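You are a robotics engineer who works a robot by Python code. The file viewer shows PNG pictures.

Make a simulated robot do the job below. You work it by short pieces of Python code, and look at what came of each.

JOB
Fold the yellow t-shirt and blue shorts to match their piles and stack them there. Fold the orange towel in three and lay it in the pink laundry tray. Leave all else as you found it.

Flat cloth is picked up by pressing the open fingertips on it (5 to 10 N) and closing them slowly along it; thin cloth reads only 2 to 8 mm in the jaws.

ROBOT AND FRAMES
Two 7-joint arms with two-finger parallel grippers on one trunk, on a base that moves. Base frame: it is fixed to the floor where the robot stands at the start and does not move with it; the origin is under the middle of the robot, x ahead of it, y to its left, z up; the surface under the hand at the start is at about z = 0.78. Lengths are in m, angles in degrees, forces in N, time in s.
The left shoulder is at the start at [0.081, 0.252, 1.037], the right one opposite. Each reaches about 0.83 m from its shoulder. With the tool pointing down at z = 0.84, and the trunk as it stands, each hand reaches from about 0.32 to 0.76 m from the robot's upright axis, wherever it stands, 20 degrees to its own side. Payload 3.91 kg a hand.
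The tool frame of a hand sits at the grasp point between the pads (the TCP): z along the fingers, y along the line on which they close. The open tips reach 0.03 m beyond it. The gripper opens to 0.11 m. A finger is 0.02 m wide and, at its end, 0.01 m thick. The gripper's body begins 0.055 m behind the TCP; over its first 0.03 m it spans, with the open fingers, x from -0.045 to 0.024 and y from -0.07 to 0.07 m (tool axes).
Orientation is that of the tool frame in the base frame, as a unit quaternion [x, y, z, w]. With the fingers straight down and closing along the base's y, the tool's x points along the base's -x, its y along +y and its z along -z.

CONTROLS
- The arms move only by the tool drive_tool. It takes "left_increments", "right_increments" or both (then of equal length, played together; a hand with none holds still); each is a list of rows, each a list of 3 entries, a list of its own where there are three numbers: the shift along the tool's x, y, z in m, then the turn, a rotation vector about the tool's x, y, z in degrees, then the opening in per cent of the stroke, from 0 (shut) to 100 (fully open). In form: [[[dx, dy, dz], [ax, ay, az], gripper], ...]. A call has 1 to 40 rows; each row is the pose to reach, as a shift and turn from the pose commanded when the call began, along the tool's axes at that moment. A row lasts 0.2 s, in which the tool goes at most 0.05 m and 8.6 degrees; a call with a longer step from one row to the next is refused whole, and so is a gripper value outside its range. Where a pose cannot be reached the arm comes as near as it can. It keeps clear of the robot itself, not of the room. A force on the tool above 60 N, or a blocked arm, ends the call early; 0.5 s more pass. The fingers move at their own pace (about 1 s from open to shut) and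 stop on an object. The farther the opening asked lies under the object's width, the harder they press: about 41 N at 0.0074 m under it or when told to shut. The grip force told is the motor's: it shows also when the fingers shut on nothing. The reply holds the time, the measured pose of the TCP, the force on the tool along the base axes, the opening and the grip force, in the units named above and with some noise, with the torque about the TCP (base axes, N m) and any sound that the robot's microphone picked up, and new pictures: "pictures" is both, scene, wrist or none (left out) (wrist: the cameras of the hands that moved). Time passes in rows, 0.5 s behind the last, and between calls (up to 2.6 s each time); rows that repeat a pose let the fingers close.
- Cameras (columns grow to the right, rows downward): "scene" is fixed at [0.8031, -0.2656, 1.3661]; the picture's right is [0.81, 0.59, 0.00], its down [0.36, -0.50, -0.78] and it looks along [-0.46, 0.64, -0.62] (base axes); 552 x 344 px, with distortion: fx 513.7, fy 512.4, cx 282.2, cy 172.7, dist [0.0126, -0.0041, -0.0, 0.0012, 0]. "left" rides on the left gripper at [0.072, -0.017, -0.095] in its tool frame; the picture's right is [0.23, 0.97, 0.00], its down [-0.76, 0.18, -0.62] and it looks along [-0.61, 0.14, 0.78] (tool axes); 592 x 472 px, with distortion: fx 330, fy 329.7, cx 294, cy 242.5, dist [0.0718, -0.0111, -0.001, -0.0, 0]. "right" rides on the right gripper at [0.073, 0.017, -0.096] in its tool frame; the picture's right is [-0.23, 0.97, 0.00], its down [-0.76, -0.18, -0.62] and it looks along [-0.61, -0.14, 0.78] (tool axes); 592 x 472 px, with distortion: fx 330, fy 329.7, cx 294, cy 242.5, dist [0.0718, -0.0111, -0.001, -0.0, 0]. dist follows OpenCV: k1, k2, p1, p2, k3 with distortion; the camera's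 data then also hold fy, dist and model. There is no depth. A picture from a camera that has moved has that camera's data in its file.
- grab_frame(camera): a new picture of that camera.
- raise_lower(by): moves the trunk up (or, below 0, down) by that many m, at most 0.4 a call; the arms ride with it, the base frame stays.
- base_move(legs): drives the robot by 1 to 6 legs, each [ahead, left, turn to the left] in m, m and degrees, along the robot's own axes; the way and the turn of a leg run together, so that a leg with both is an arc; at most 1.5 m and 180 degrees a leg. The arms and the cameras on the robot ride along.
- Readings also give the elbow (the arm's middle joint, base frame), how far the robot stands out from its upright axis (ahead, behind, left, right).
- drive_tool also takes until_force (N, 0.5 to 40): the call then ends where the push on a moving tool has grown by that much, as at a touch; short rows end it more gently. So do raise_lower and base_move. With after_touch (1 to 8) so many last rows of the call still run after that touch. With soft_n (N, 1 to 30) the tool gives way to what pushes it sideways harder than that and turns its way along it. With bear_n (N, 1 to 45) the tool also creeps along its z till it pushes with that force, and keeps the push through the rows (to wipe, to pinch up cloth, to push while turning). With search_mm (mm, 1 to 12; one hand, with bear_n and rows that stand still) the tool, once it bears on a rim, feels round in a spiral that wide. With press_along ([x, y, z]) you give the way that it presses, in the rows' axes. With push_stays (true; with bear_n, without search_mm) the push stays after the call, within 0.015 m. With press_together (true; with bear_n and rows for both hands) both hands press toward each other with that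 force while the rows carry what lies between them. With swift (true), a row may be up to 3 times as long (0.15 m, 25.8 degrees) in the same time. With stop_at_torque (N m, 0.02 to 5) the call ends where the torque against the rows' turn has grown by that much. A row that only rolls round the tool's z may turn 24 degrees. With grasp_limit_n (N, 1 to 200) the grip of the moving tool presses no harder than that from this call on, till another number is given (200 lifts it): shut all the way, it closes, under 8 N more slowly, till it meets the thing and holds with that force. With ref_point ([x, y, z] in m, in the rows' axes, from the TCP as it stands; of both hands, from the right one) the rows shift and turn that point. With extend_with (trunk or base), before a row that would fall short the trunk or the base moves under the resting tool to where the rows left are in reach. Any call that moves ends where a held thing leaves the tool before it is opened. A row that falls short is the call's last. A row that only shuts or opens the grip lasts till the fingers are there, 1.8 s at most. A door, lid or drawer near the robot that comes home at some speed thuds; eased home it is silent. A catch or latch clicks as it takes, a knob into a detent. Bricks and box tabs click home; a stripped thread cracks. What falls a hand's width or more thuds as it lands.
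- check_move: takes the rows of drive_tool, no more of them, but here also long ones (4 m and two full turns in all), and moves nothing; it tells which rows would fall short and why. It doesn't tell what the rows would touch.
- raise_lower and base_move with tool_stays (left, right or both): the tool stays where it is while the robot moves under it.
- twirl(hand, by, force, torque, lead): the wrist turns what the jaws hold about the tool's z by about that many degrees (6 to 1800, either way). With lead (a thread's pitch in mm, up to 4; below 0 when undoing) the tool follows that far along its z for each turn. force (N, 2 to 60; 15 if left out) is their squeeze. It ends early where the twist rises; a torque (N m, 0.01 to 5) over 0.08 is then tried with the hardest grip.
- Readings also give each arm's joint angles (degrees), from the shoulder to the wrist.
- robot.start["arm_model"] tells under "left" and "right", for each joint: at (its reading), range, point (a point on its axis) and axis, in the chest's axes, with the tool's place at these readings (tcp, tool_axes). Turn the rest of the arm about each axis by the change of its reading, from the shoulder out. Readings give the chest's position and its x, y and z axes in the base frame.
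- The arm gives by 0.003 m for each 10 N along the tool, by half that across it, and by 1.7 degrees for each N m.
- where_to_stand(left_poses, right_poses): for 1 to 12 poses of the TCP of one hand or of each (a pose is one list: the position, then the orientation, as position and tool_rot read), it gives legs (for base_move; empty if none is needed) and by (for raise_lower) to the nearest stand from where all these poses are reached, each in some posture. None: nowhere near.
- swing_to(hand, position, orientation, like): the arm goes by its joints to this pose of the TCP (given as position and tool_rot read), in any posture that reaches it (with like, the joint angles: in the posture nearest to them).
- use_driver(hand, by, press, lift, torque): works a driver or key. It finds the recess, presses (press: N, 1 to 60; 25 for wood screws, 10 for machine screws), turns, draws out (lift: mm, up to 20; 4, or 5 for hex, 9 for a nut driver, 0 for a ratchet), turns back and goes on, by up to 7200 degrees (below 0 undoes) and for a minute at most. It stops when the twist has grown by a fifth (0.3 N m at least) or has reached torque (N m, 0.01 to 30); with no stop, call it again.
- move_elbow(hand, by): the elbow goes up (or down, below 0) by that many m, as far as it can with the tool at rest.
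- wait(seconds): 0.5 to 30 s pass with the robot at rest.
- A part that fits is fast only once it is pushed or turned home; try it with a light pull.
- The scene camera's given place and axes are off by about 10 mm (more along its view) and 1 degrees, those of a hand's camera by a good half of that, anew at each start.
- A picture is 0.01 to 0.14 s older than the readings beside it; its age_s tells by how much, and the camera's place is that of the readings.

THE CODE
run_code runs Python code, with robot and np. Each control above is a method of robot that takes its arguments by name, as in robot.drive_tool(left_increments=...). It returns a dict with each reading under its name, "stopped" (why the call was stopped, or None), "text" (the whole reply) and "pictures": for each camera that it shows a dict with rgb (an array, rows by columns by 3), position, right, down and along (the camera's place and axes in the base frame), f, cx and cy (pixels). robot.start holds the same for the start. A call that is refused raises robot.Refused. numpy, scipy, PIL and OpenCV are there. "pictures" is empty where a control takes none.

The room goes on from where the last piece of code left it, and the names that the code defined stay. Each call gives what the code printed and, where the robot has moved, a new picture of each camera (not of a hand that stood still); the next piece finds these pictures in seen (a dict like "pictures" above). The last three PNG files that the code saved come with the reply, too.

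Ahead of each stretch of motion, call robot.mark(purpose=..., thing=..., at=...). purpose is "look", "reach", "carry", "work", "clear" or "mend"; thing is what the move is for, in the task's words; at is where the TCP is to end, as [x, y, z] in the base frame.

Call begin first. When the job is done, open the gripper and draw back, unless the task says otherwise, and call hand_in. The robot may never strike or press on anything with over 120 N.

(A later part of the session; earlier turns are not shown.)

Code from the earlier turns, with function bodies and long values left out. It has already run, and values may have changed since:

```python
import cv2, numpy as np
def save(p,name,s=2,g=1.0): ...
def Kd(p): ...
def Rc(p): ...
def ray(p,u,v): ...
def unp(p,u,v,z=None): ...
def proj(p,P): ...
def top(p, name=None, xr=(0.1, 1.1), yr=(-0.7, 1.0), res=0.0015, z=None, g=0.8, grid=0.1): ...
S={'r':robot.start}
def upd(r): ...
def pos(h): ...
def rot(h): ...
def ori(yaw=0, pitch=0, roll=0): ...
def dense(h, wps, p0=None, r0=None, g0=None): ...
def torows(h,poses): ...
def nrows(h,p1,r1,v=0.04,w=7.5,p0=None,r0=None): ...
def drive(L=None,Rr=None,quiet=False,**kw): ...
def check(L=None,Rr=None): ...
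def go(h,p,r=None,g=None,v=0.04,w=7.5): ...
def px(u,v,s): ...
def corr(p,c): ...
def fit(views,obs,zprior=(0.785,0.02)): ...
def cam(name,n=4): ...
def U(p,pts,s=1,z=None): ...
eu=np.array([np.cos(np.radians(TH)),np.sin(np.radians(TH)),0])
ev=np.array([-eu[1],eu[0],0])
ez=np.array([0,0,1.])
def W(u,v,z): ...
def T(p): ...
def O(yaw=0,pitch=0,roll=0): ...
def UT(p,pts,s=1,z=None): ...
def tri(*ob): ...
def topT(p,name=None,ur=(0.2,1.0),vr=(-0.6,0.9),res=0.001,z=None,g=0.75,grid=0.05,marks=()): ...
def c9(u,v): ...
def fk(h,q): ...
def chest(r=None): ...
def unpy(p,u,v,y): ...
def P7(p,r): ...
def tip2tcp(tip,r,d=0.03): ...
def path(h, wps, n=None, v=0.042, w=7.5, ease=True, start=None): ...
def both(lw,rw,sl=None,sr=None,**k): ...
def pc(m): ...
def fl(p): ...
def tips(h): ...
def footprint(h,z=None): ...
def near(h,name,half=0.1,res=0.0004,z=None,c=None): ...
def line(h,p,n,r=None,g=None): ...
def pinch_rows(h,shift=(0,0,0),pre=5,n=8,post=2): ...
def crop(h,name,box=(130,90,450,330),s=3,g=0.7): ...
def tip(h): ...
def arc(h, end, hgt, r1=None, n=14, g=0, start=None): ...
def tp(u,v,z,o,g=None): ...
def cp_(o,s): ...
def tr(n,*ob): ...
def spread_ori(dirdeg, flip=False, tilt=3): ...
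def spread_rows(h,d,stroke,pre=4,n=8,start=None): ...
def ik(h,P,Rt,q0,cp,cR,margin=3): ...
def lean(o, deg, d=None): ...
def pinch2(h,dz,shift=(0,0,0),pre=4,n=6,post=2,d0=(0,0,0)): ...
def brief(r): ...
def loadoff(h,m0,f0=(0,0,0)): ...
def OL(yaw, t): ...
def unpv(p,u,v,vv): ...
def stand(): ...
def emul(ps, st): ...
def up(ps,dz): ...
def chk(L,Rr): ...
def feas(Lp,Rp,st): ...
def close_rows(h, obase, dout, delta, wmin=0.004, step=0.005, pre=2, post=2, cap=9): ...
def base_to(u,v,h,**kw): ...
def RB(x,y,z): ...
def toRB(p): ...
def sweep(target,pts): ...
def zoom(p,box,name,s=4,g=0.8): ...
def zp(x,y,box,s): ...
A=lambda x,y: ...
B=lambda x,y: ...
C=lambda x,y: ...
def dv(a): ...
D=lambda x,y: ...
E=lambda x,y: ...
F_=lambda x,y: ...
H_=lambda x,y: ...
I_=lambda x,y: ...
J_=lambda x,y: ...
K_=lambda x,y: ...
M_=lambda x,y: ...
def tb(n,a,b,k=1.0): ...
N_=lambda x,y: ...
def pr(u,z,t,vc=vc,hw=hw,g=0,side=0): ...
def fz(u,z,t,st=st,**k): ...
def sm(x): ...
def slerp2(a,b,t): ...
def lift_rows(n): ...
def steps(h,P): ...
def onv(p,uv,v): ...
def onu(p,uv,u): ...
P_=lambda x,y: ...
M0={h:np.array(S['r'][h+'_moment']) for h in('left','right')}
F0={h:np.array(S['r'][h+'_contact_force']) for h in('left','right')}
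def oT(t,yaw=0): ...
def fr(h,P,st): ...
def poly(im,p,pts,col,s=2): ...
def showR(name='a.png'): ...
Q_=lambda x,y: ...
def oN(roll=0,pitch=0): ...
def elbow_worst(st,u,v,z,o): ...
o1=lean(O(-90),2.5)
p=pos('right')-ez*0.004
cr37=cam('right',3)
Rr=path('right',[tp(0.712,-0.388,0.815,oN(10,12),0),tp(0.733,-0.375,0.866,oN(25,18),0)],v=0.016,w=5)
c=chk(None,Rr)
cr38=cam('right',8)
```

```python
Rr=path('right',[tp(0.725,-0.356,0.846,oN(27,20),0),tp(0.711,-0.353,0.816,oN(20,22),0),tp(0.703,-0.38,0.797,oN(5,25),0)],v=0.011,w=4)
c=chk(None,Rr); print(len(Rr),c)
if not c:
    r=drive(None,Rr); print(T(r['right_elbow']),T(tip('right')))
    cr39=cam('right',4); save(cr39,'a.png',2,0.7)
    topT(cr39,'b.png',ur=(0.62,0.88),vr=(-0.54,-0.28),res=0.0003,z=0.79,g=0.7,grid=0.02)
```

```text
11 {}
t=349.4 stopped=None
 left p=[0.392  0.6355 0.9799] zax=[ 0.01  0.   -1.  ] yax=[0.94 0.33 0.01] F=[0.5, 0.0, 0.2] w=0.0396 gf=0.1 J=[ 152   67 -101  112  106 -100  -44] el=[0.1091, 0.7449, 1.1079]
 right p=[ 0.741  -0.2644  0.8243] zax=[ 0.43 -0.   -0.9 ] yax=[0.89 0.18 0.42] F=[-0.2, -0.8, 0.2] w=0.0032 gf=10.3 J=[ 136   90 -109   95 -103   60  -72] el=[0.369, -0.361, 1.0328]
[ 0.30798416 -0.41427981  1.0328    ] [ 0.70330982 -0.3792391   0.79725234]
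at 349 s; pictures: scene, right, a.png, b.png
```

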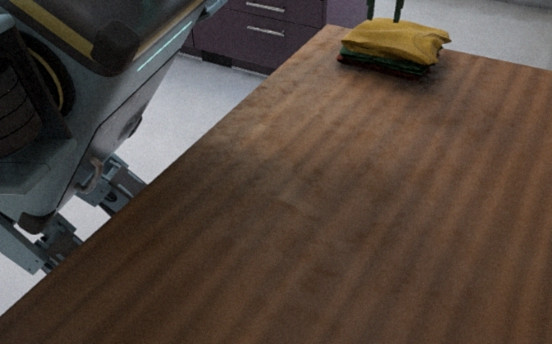

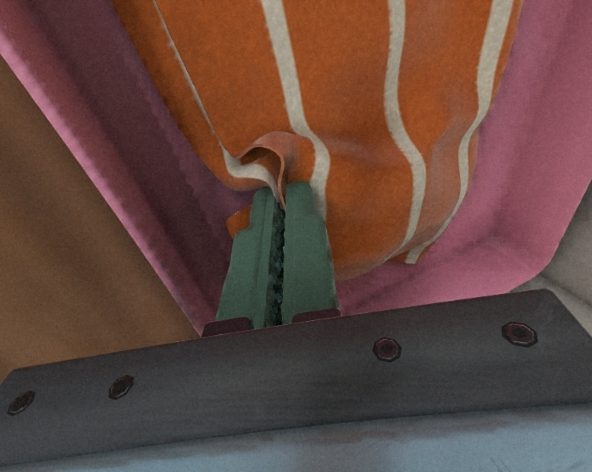

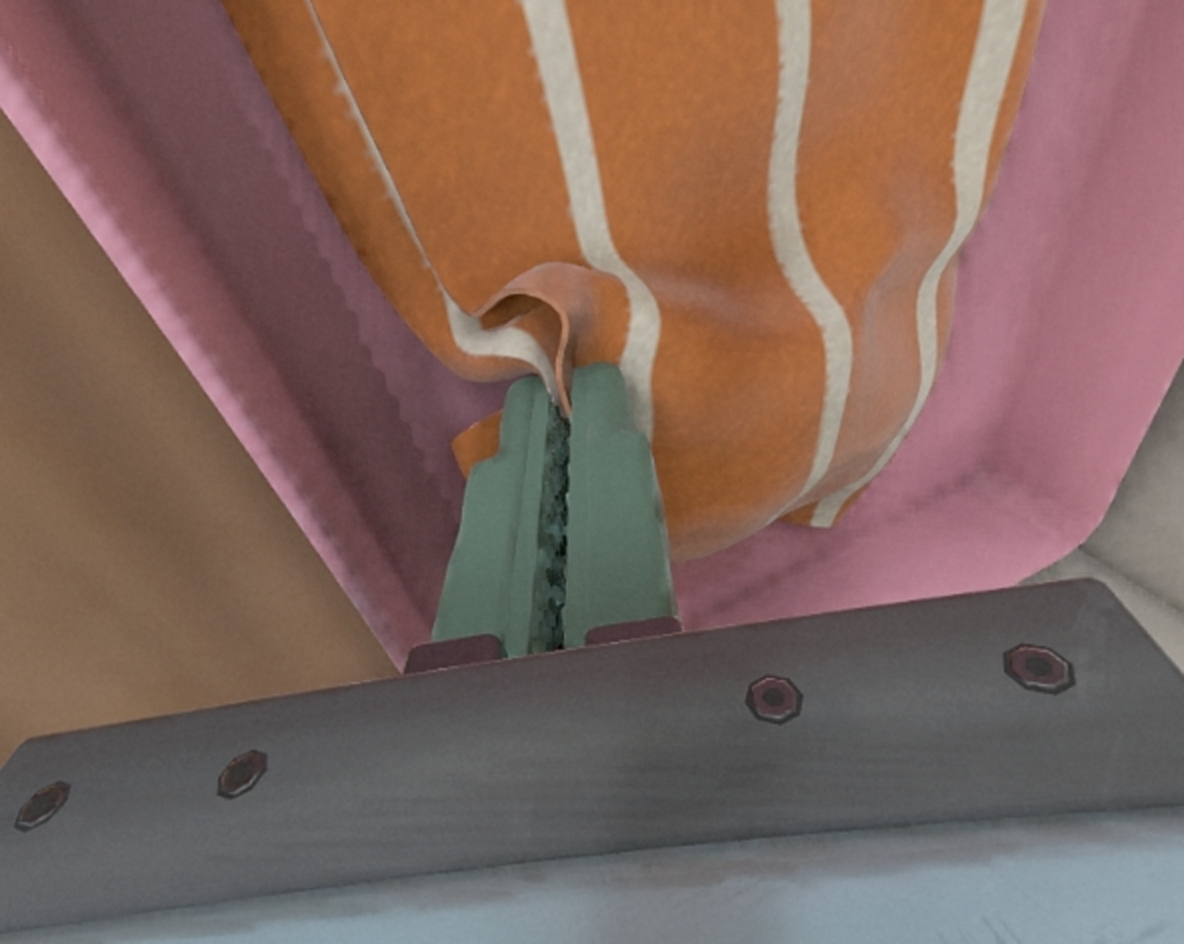

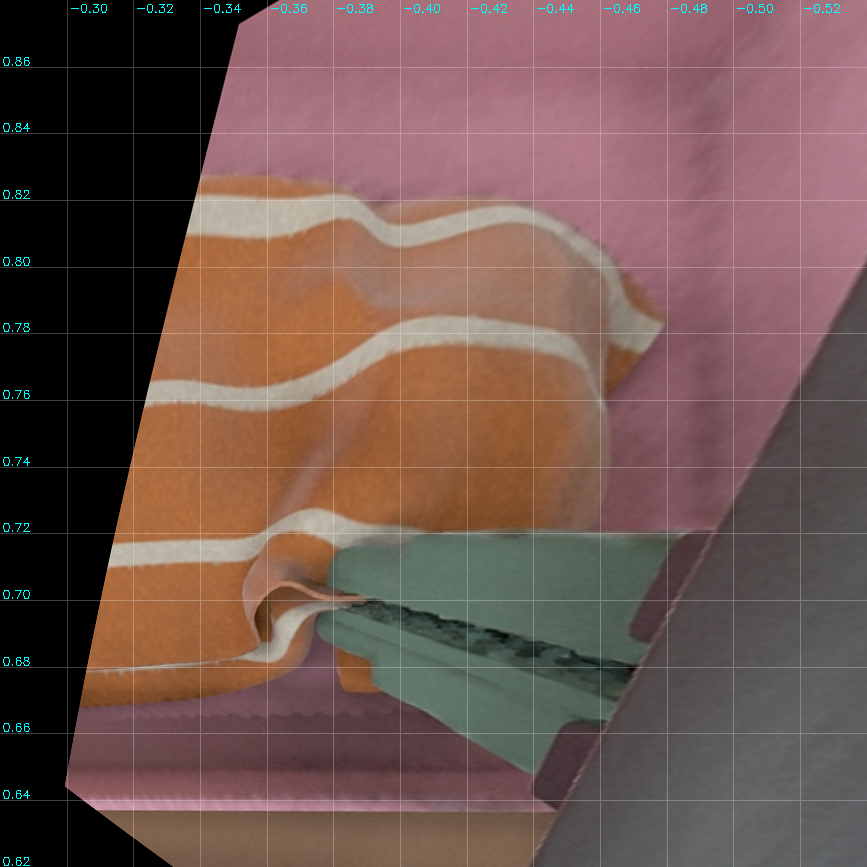

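```python
g1=pc(0.018)
a=tp(0.702,-0.385,0.797,oN(3,24),0)
R0=dense('right',[(a[0],a[1],0,1),(None,None,g1,2),(None,None,None,1)])
RW=[tp(0.69,-0.383,0.83,oN(3,20),g1),tp(0.70,-0.35,0.88,lean(O(-65),8),pc(0.035)),tp(0.73,-0.27,0.91,O(-10),pc(0.05))]
Rr=R0+path('right',RW,start=R0[-1],v=0.024,w=7.5)
c=chk(None,Rr); print(len(Rr),c)
if not c:
    r=drive(None,Rr); print(T(r['right_elbow']),T(tip('right')))
    cr40=cam('right',6); save(cr40,'a.png',2,0.7)
    topT(cr40,'b.png',ur=(0.62,0.90),vr=(-0.54,-0.14),res=0.0004,z=0.79,g=0.7,grid=0.02)
```

```text
18 {}
t=353.8 stopped=None
 left p=[0.392  0.6354 0.98  ] zax=[ 0.01  0.   -1.  ] yax=[0.94 0.33 0.01] F=[0.2, 0.0, 0.7] w=0.0396 gf=0.1 J=[ 152   67 -100  112  106 -100  -44] el=[0.11, 0.7451, 1.1058]
 right p=[ 0.7646 -0.152   0.9396] zax=[-0.01 -0.01 -1.  ] yax=[ 0.02  1.   -0.01] F=[0.2, -0.4, -0.3] w=0.0506 gf=0.0 J=[ 146   63 -107   73  -81   96 -150] el=[0.4831, -0.2688, 1.0949]
[ 0.43510265 -0.34106412  1.0949    ] [ 0.73114176 -0.26987572  0.9096015 ]
at 354 s; pictures: scene, right, a.png, b.png
```

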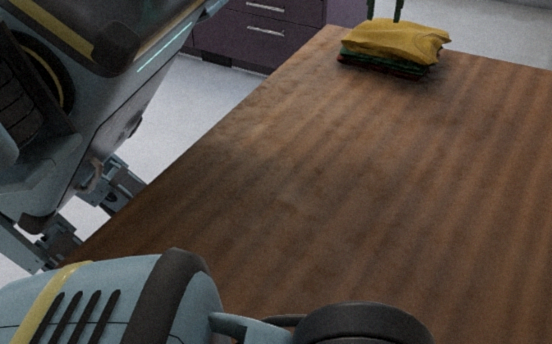

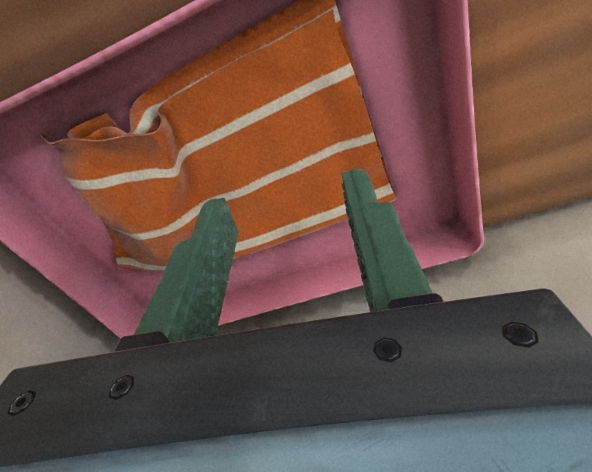

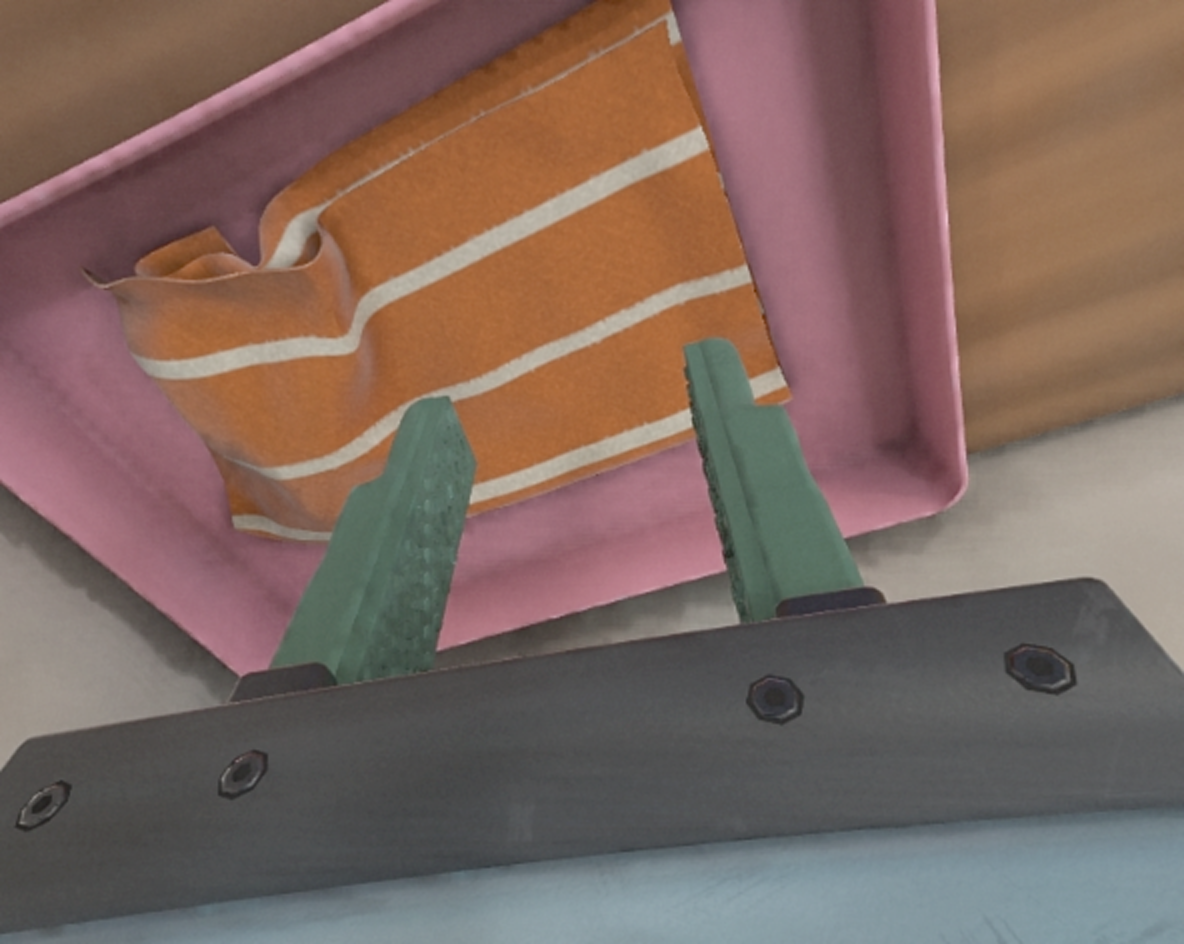

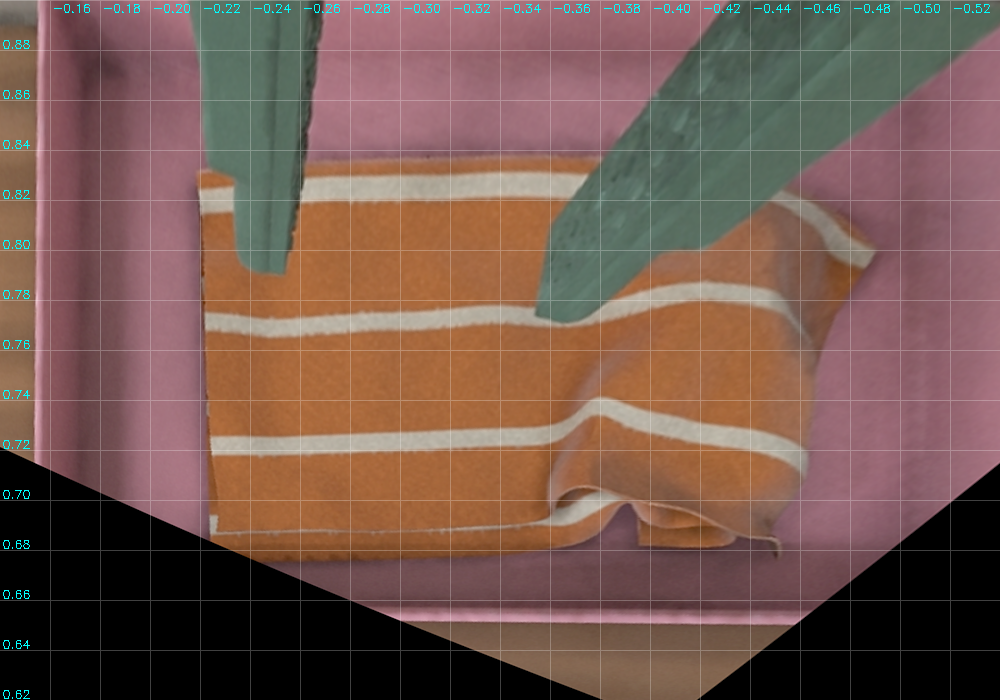

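```python
st=stand()
o1=lean(O(0),-2.2,ev)
P=[tp(0.749,-0.2265,0.82,o1,40),tp(0.749,-0.2265,0.78,o1,40),tp(0.749,-0.246,0.78,oT(7),0),tp(0.752,-0.21,0.835,oT(18),0),tp(0.755,-0.15,0.855,oT(25),0),tp(0.757,-0.06,0.83,oT(32),0),tp(0.757,0.04,0.805,oT(35),0),tp(0.757,0.09,0.80,oT(35),0),tp(0.757,0.13,0.80,oT(35),0)]
for s in[st,(0.10,0.20,10),(0.10,0.24,10)]: print(s,fr('right',P,s))
P=[tp(0.757,-0.09,0.82,O(0),40),tp(0.757,-0.09,0.78,oT(-7),0),tp(0.757,-0.17,0.855,oT(-10),0),tp(0.757,-0.30,0.81,oT(-10),0),tp(0.757,-0.43,0.795,oT(0),0),tp(0.757,-0.46,0.787,oT(15),0)]
for s in[st,(0.10,0.10,10),(0.10,0.08,10)]: print(s,fr('right',P,s),[elbow_worst(s,0.757,-0.30,0.81,oT(-10)),elbow_worst(s,0.757,-0.43,0.795,oT(0)),elbow_worst(s,0.757,-0.46,0.787,oT(15))])
```

```text
(np.float64(0.0967025630778401), np.float64(0.1426283782918966), 9.600000000000001) ([], '')
(0.1, 0.2, 10) ([], '')
(0.1, 0.24, 10) ([], '')
(np.float64(0.0967025630778401), np.float64(0.1426283782918966), 9.600000000000001) ([4, 5, 6], 'row 4, 5, 6 (row 4: joint 7 at its end (1 is at the shoulder); short by 0.011 m and 0.0 degrees; another posture of the arm reaches the last pose; with extend_with the robot looks for a place from which the rows are in reach)') [(np.float64(0.592), np.float64(-0.332)), (np.float64(0.636), np.float64(-0.3)), (np.float64(0.623), np.float64(-0.319))]
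(0.1, 0.1, 10) ([5, 6], 'row 5, 6 (row 5: joint 7 at its end (1 is at the shoulder); short by 0.08 m and 6.0 degrees; another posture of the arm reaches the last pose; with extend_with the robot looks for a place from which the rows are in reach)') [(np.float64(0.571), np.float64(-0.377)), (np.float64(0.61), np.float64(-0.374)), (np.float64(0.599), np.float64(-0.377))]
(0.1, 0.08, 10) ([5, 6], 'row 5, 6 (row 5: joint 7 at its end (1 is at the shoulder); short by 0.05 m and 4.0 degrees; another posture of the arm reaches the last pose; with extend_with the robot looks for a place from which the rows are in reach)') [(np.float64(0.564), np.float64(-0.394)), (np.float64(0.601), np.float64(-0.397)), (np.float64(0.59), np.float64(-0.398))]
at 354 s; pictures: scene
```

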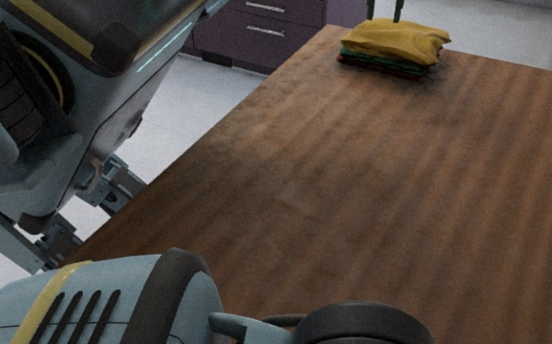

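```python
robot.mark(purpose='mend',thing='orange towel (pull it out over the rim to open the tuck)',at=fl(W(0.757,0.14,0.825)))
Rr=path('right',[tp(0.747,-0.23,0.84,o1,pc(0.046)),tp(0.749,-0.2265,0.795,o1,pc(0.046))],v=0.022,w=6)
c=chk(None,Rr); print(len(Rr),c)
if not c:
    r=drive(None,Rr); print(T(tip('right')))
    M0['right']=np.array(S['r']['right_moment']); F0['right']=np.array(S['r']['right_contact_force'])
    cr41=cam('right',3); save(cr41,'a.png',2,0.7)
```

```text
6 {}
t=355.5 stopped=None
 left p=[0.3919 0.6354 0.98  ] zax=[ 0.01  0.   -1.  ] yax=[0.94 0.33 0.01] F=[0.5, 0.1, 0.5] w=0.0396 gf=0.2 J=[ 152   67 -100  112  106 -100  -44] el=[0.11, 0.7451, 1.1058]
 right p=[ 0.7754 -0.105   0.8251] zax=[ 0.01 -0.03 -1.  ] yax=[-0.15  0.99 -0.03] F=[-0.3, -0.2, -0.2] w=0.0467 gf=0.1 J=[ 134   58 -110   75  -84   81 -154] el=[0.506, -0.246, 1.0608]
[ 0.7495856  -0.22604219  0.7951183 ]
at 356 s; pictures: scene, right, a.png
```

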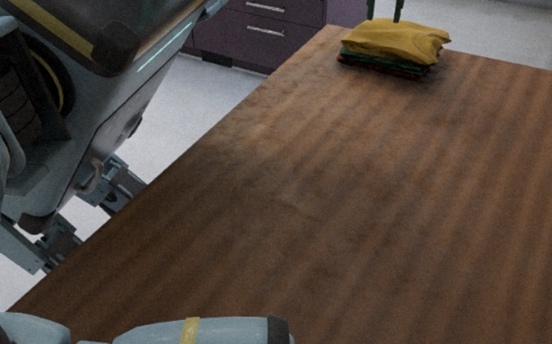

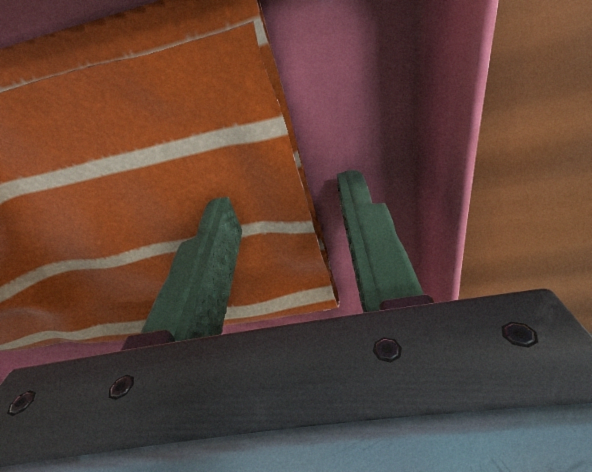

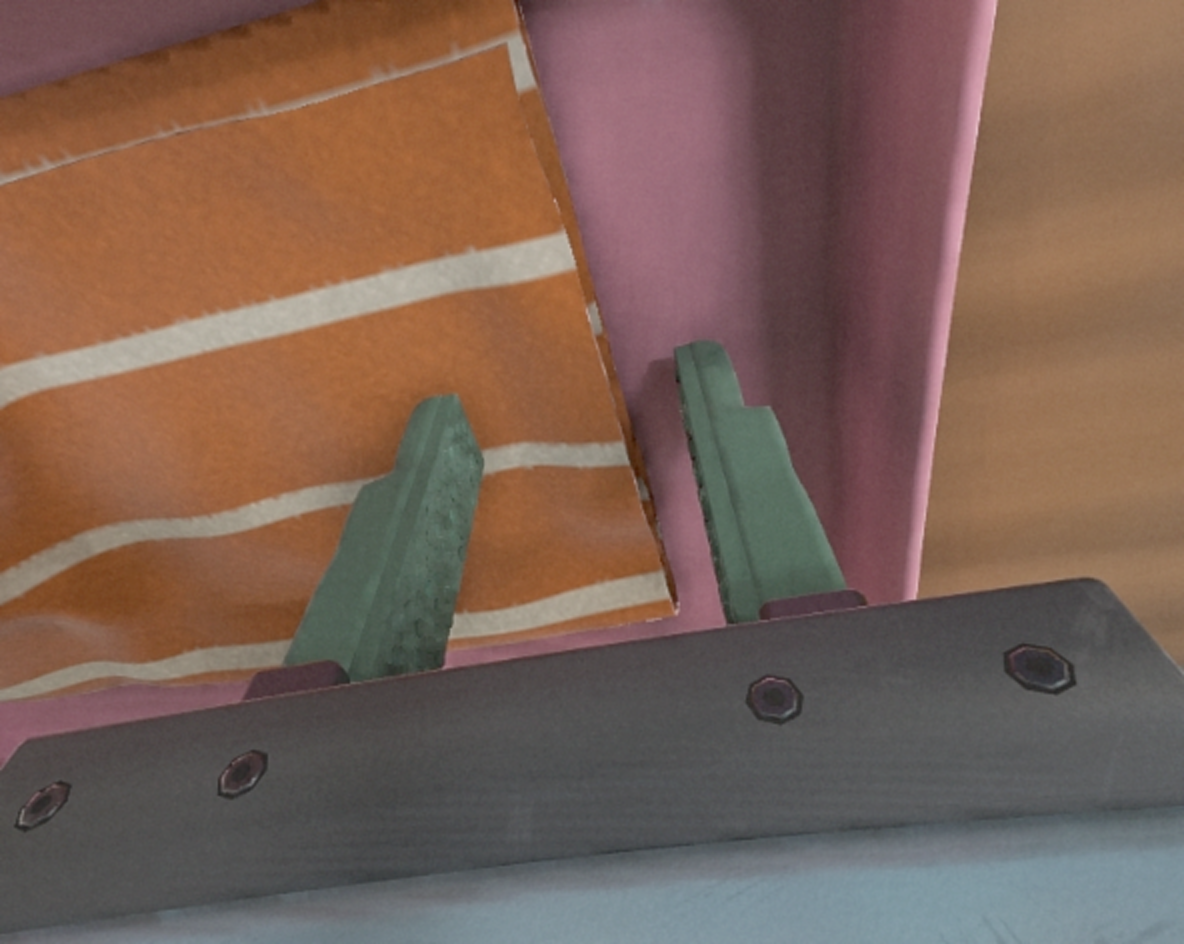

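```python
a=tp(0.750,-0.2265,0.786,o1,pc(0.046))
drive(None,dense('right',[(a[0],a[1],a[2],1)]),quiet=True)
r=drive(None,[a]*5,bear_n=7,quiet=True)
print(T(tip('right')),S['r']['right_contact_force'],loadoff('right',M0['right'],F0['right']))
if S['r']['right_contact_force'][2]>3:
    Rr=close_rows('right',O(0),ev,0.0027,pre=1,cap=7,wmin=0.006)
    r=drive(None,Rr,bear_n=7); print(T(tip('right')))
cr42=cam('right',3); save(cr42,'a.png',2,0.7)
```

```text
[ 0.75007388 -0.22592048  0.78282957] [-1.4, -0.8, 7.4] -0.02115998117900455
t=359.8 stopped=None
 left p=[0.3914 0.6357 0.9801] zax=[ 0.01  0.   -1.  ] yax=[0.94 0.33 0.01] F=[0.1, 0.2, 0.2] w=0.0396 gf=0.2 J=[ 152   67 -100  112  106 -100  -44] el=[0.11, 0.7451, 1.1058]
 right p=[ 0.7793 -0.1217  0.8131] zax=[ 0.02 -0.11 -0.99] yax=[-0.16  0.98 -0.11] F=[-1.2, 1.4, 6.1] w=0.0083 gf=27.0 J=[ 133   58 -111   74  -88   81 -154] el=[0.508, -0.243, 1.0581]
   ! left_mean force : [0.22, 0.12, 0.28]
   ! right_mean force : [-0.6, 1.51, 6.04]
[ 0.75076367 -0.24554344  0.78329716]
at 360 s; pictures: scene, right, a.png
```

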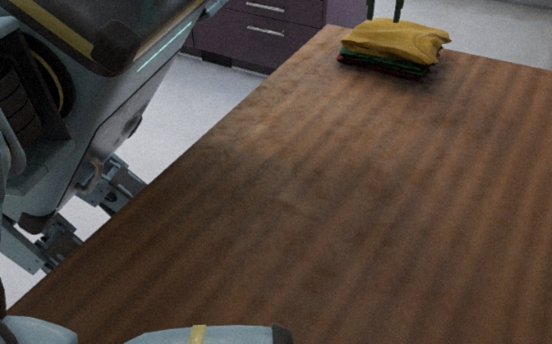

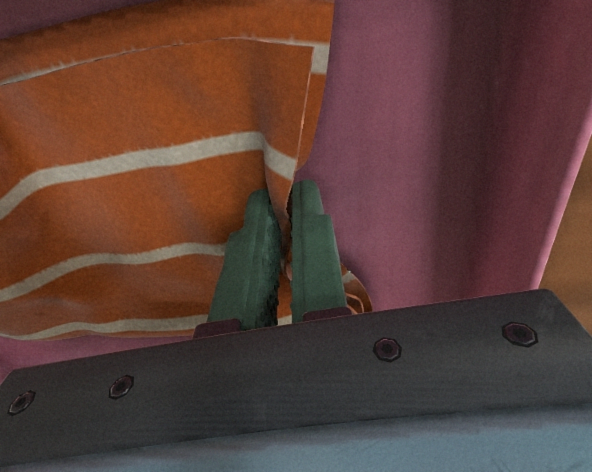

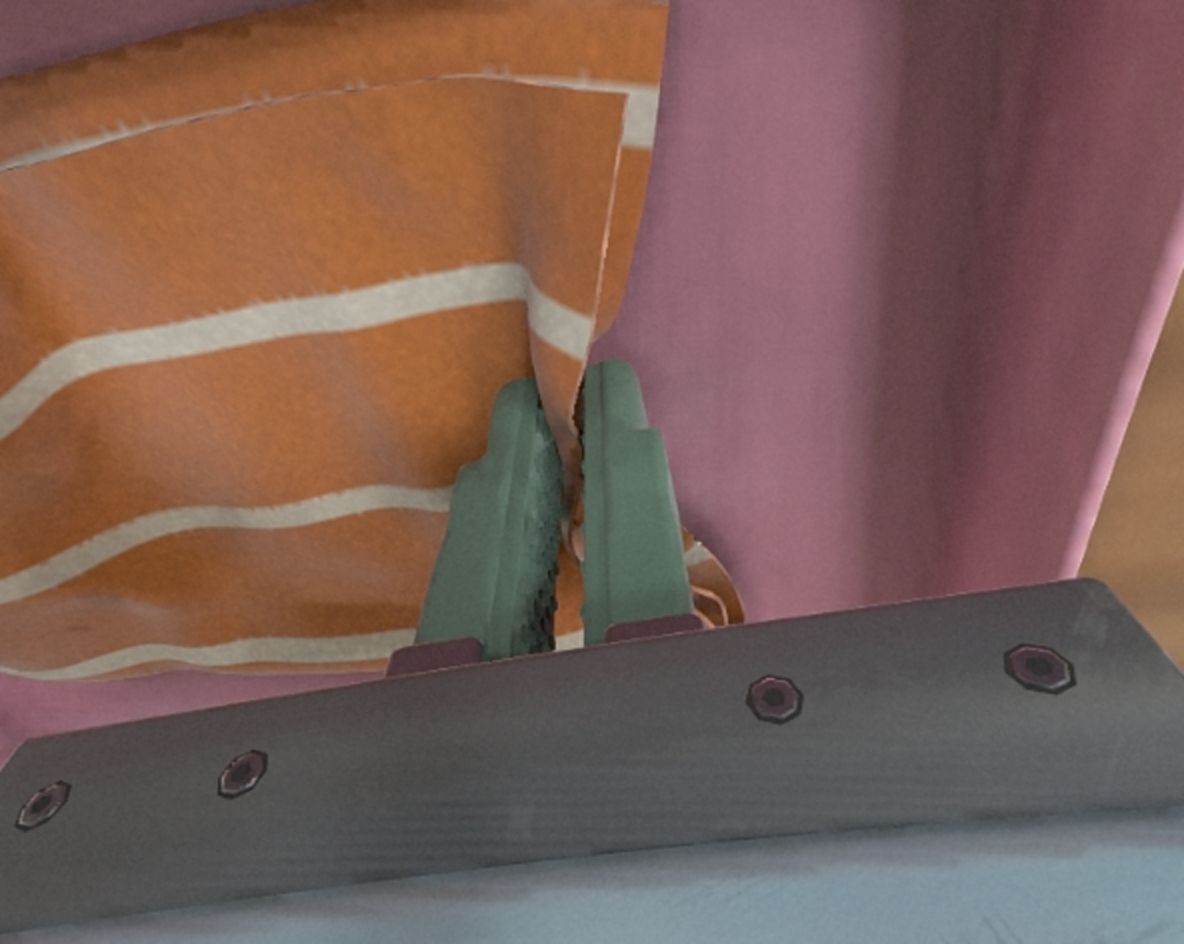

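```python
Rr=path('right',[tp(0.751,-0.235,0.82,oT(14),0),tp(0.753,-0.195,0.865,oT(25),0),tp(0.756,-0.12,0.872,oT(30),0),tp(0.757,-0.07,0.85,oT(32),0)],v=0.02,w=5)
c=chk(None,Rr); print(len(Rr),c)
if not c:
    r=drive(None,Rr); print(T(tip('right')))
    cr43=showR()
```

```text
13 {}
t=362.8 stopped=None
 left p=[0.392  0.6353 0.9801] zax=[ 0.01  0.   -1.  ] yax=[0.94 0.33 0.01] F=[0.2, 0.4, 0.5] w=0.0396 gf=0.2 J=[ 152   67 -100  112  106 -100  -44] el=[0.11, 0.7451, 1.1058]
 right p=[0.7561 0.0639 0.8703] zax=[ 0.08 -0.52 -0.85] yax=[-0.13  0.84 -0.53] F=[-2.5, 0.5, -0.4] w=0.0048 gf=41.0 J=[ 136   27 -113   71  -94  102 -130] el=[0.561, -0.08, 1.091]
[ 0.75667315 -0.07101127  0.8448257 ]
at 363 s; pictures: scene, right, a.png
```

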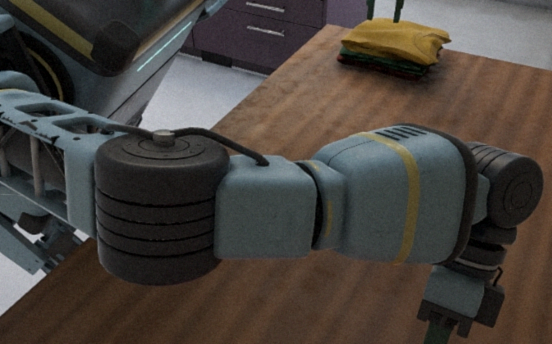

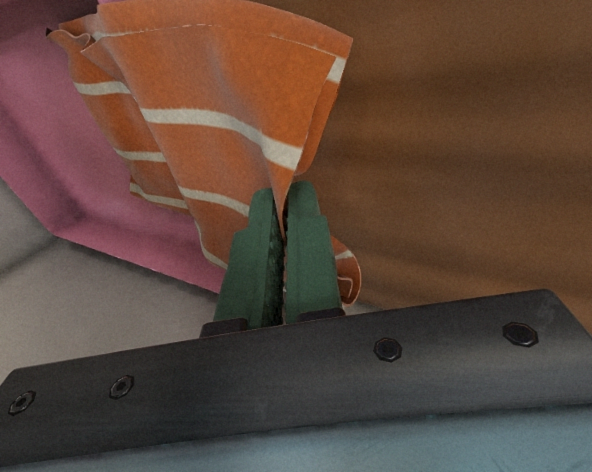

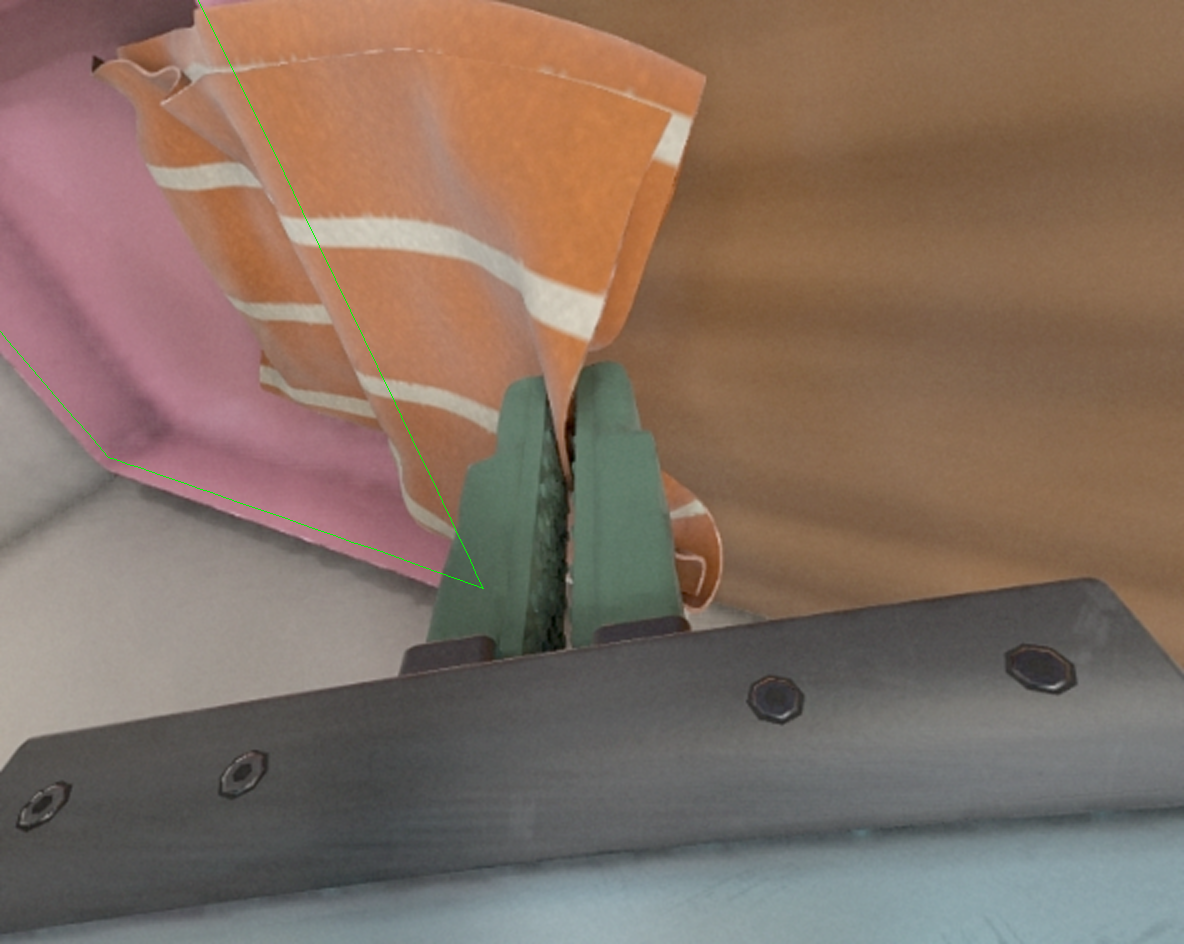

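```python
Rr=path('right',[tp(0.757,-0.02,0.822,oT(34),0),tp(0.757,0.05,0.806,oT(36),0),tp(0.757,0.135,0.801,oT(38),0)],v=0.018,w=5)
c=chk(None,Rr); print(len(Rr),c)
if not c:
    r=drive(None,Rr); print(T(tip('right')))
    cr44=showR(); cl44=cam('left',3); save(cl44,'l.png',2,0.7)
```

```text
13 {'right': ([12, 13], "row 12, 13 (row 12: the arm would meet the robot's body; short by 0.004 m and 0.0 degrees; the last pose is in reach with the trunk moved by -0.1 m; with extend_with the robot looks for a place from which the rows are in reach)")}
at 363 s; pictures: scene
```

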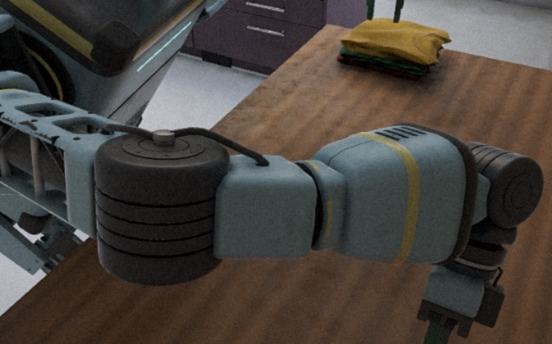

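```python
Rr=path('right',[tp(0.757,-0.02,0.822,oT(32),0),tp(0.757,0.05,0.806,oT(32),0),tp(0.757,0.13,0.80,oT(31),0)],v=0.018,w=5)
c=chk(None,Rr); print(len(Rr),c)
if not c:
    r=drive(None,Rr); print(T(tip('right')))
    cr44=showR(); cl44=cam('left',3); save(cl44,'l.png',2,0.7)
```

```text
13 {}
t=366.5 stopped=None
 left p=[0.392  0.6354 0.98  ] zax=[ 0.01  0.   -1.  ] yax=[0.94 0.33 0.01] F=[0.0, 0.2, 0.2] w=0.0396 gf=0.1 J=[ 152   67 -100  112  106 -100  -44] el=[0.11, 0.7451, 1.1058]
 right p=[0.7252 0.2623 0.8257] zax=[ 0.08 -0.52 -0.85] yax=[-0.13  0.84 -0.52] F=[-2.3, 0.2, 0.1] w=0.0048 gf=41.3 J=[ 124  -10 -111   28  -93  103 -135] el=[0.511, 0.127, 1.028]
[0.75735157 0.12992106 0.80013824]
at 367 s; pictures: scene, right, a.png, l.png
```

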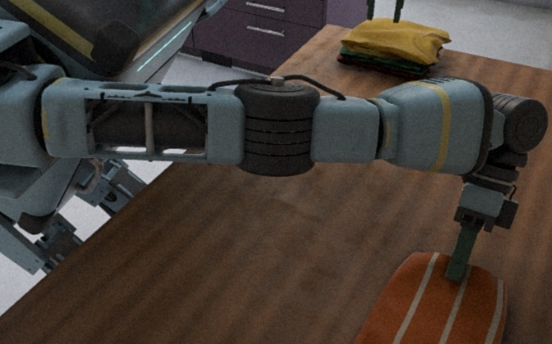

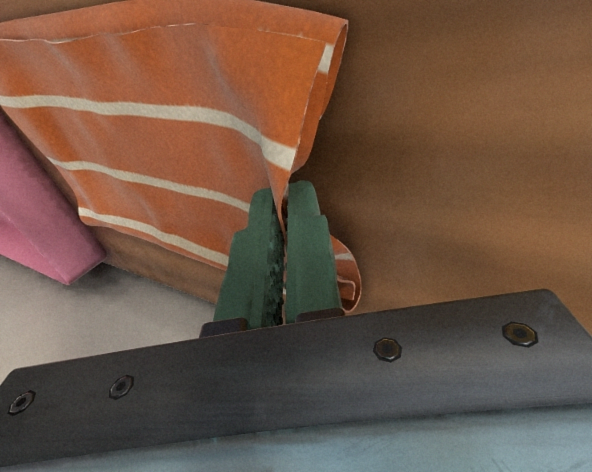

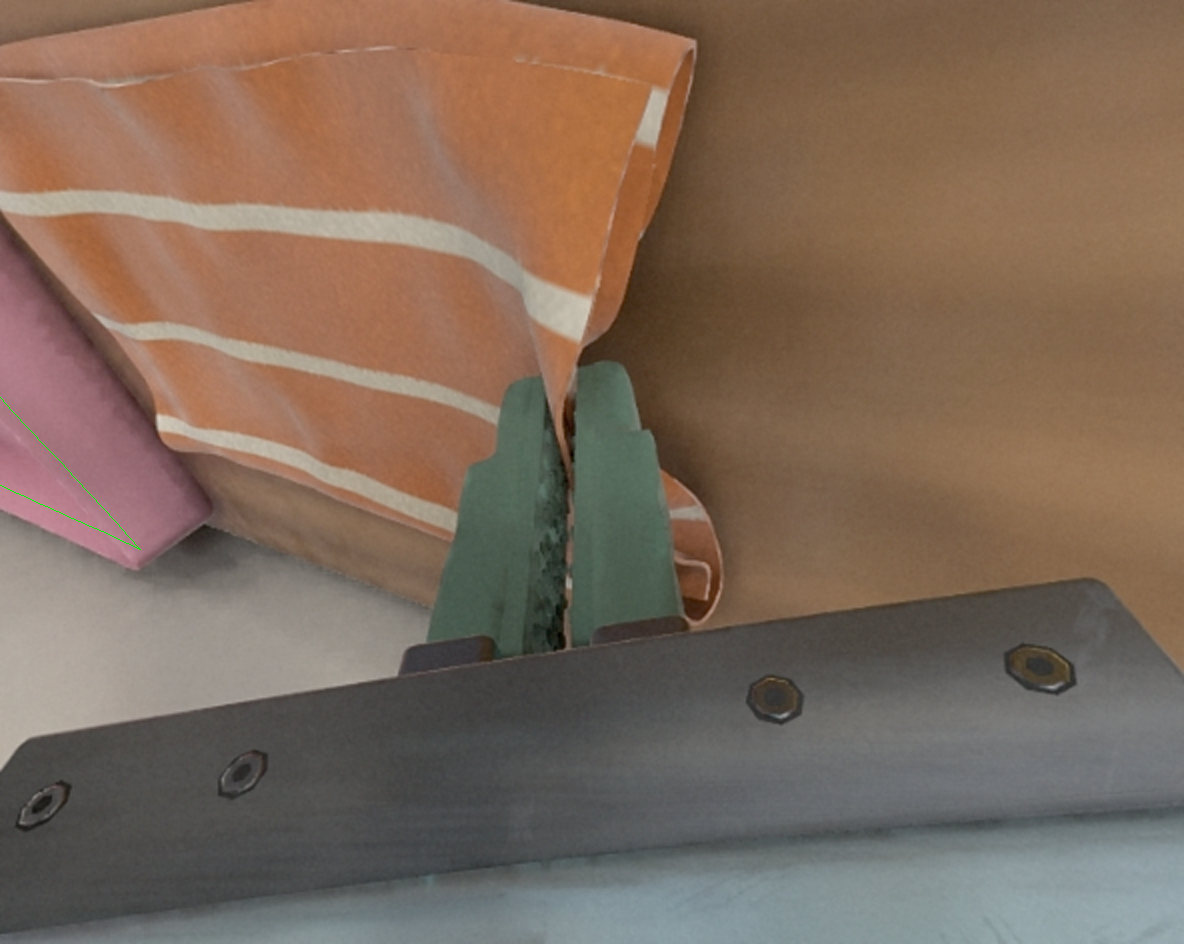

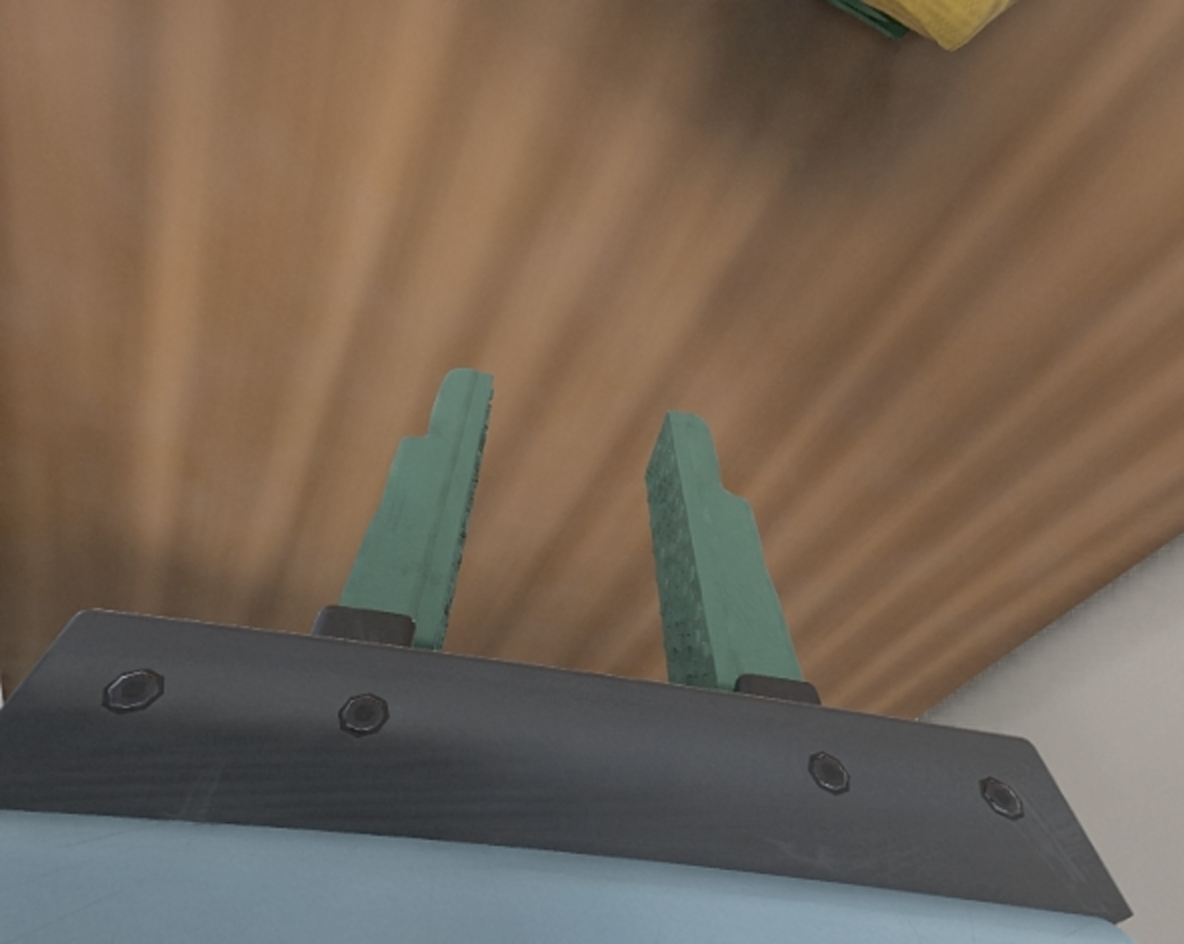

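```python
cr44=cam('right',8)
topT(cr44,'b.png',ur=(0.62,0.90),vr=(-0.20,0.20),res=0.0004,z=0.785,g=0.7,grid=0.02)
zoom(cr44,(0,0,240,300),'a.png',4,0.65)
```

```text
at 367 s; pictures: b.png, a.png
```

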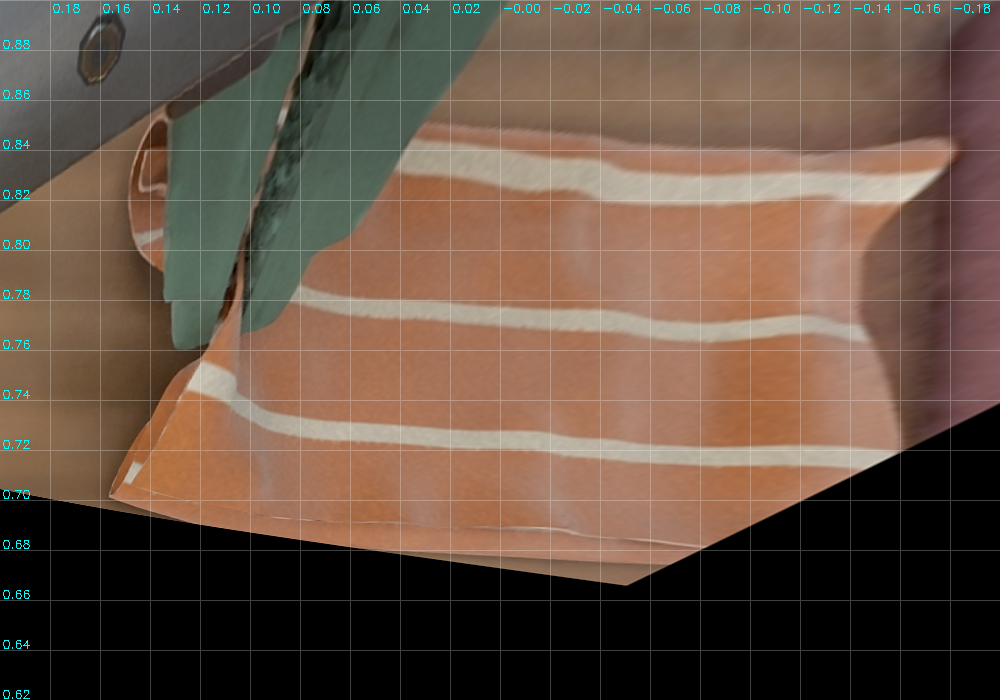

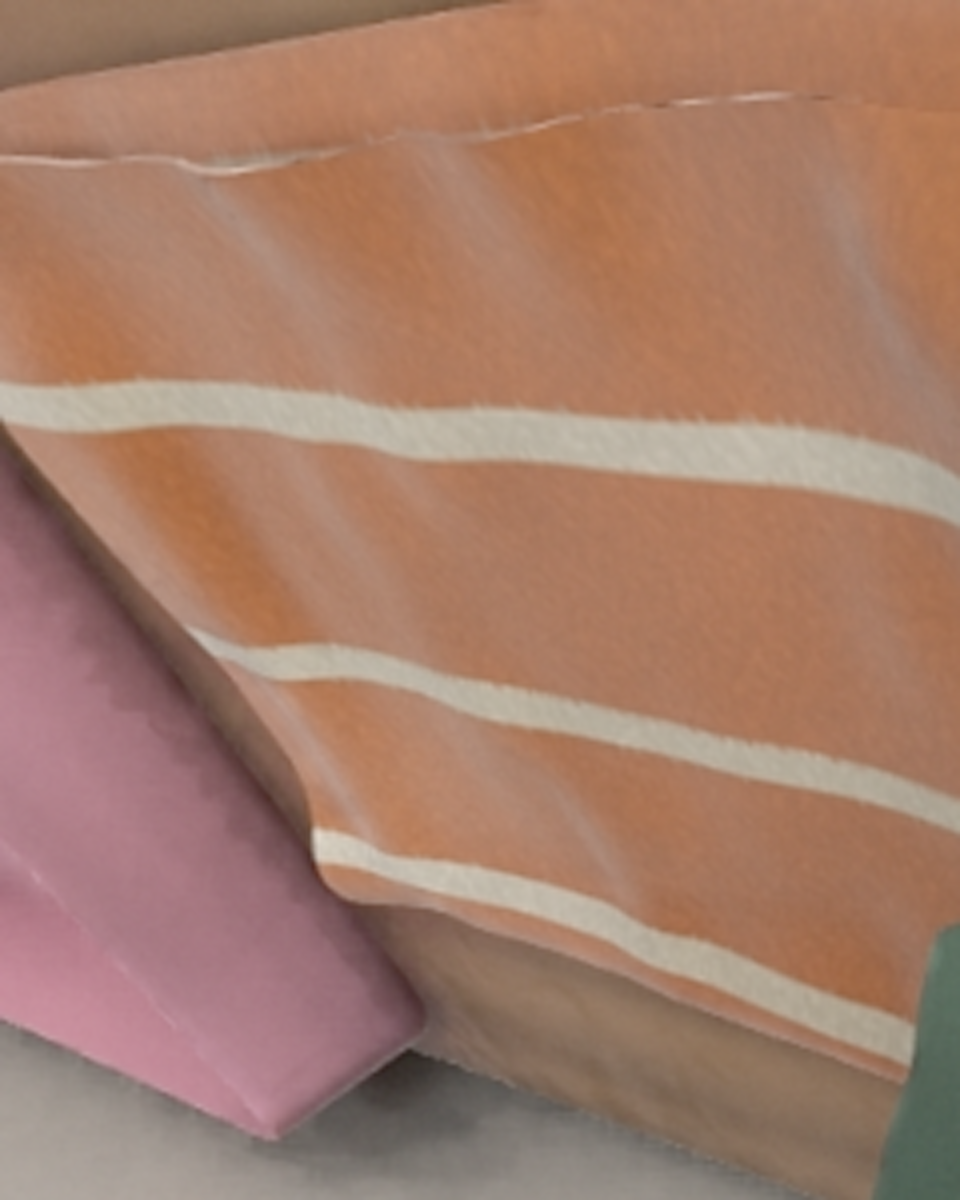

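```python
def plan_in(yaw):
    return [(0.757,-0.09,0.82,O(yaw)),(0.757,-0.095,0.78,O(yaw)),(0.757,-0.08,0.78,oT(-7,yaw)),(0.757,-0.17,0.87,oT(-20,yaw)),(0.757,-0.30,0.81,oT(-15,yaw)),(0.757,-0.38,0.80,oT(-6,yaw)),(0.757,-0.43,0.795,oT(0,yaw)),(0.757,-0.455,0.787,oT(12,yaw)),(0.757,-0.43,0.86,oT(12,yaw))]
for yaw in(0,-180):
  for s in[stand(),(0.10,0.12,10),(0.10,0.10,10),(0.10,0.07,10),(0.11,0.05,0),(0.11,0.02,0)]:
    Q=plan_in(yaw); P=[tp(0.757,0.0,0.9,O(yaw/2),40)]+[tp(*q,40) for q in Q]
    f=fr('right',P,s); print(yaw,np.round(s,2),f[0],f[1][:70],min(elbow_worst(s,*q)[1] for q in Q))
```

```text
0 [0.1  0.14 9.6 ] [6, 7, 8, 9, 10] row 6, 7, 8, 9, 10 (row 6: joint 7 at its end (1 is at the shoulder);  -0.331
0 [ 0.1   0.12 10.  ] [6, 7, 8, 9, 10] row 6, 7, 8, 9, 10 (row 6: joint 7 at its end (1 is at the shoulder);  -0.359
0 [ 0.1  0.1 10. ] [7, 8, 9, 10] row 7, 8, 9, 10 (row 7: joint 7 at its end (1 is at the shoulder); sho -0.378
0 [ 0.1   0.07 10.  ] [8, 9] row 8, 9 (row 8: joint 7 at its end (1 is at the shoulder); short by 0 -0.409
0 [0.11 0.05 0.  ] [8, 9] row 8, 9 (row 8: joint 7 at its end (1 is at the shoulder); short by 0 -0.411
0 [0.11 0.02 0.  ] []  -0.441
-180 [0.1  0.14 9.6 ] [2, 3, 4, 5, 6, 7, 8, 9, 10] row 2, 3, 4, 5, 6, 7, 8, 9, 10 (row 2: joint 7 at its end (1 is at the -0.331
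-180 [ 0.1   0.12 10.  ] [2, 3, 4, 5, 6, 7, 8, 9, 10] row 2, 3, 4, 5, 6, 7, 8, 9, 10 (row 2: joint 7 at its end (1 is at the -0.359
-180 [ 0.1  0.1 10. ] [2, 3, 4, 5, 6, 7, 8, 9, 10] row 2, 3, 4, 5, 6, 7, 8, 9, 10 (row 2: joint 7 at its end (1 is at the -0.378
-180 [ 0.1   0.07 10.  ] [2, 3, 4, 5, 6, 7, 8, 9, 10] row 2, 3, 4, 5, 6, 7, 8, 9, 10 (row 2: joint 7 at its end (1 is at the -0.409
-180 [0.11 0.05 0.  ] []  -0.411
-180 [0.11 0.02 0.  ] []  -0.441
at 367 s; pictures: scene
```

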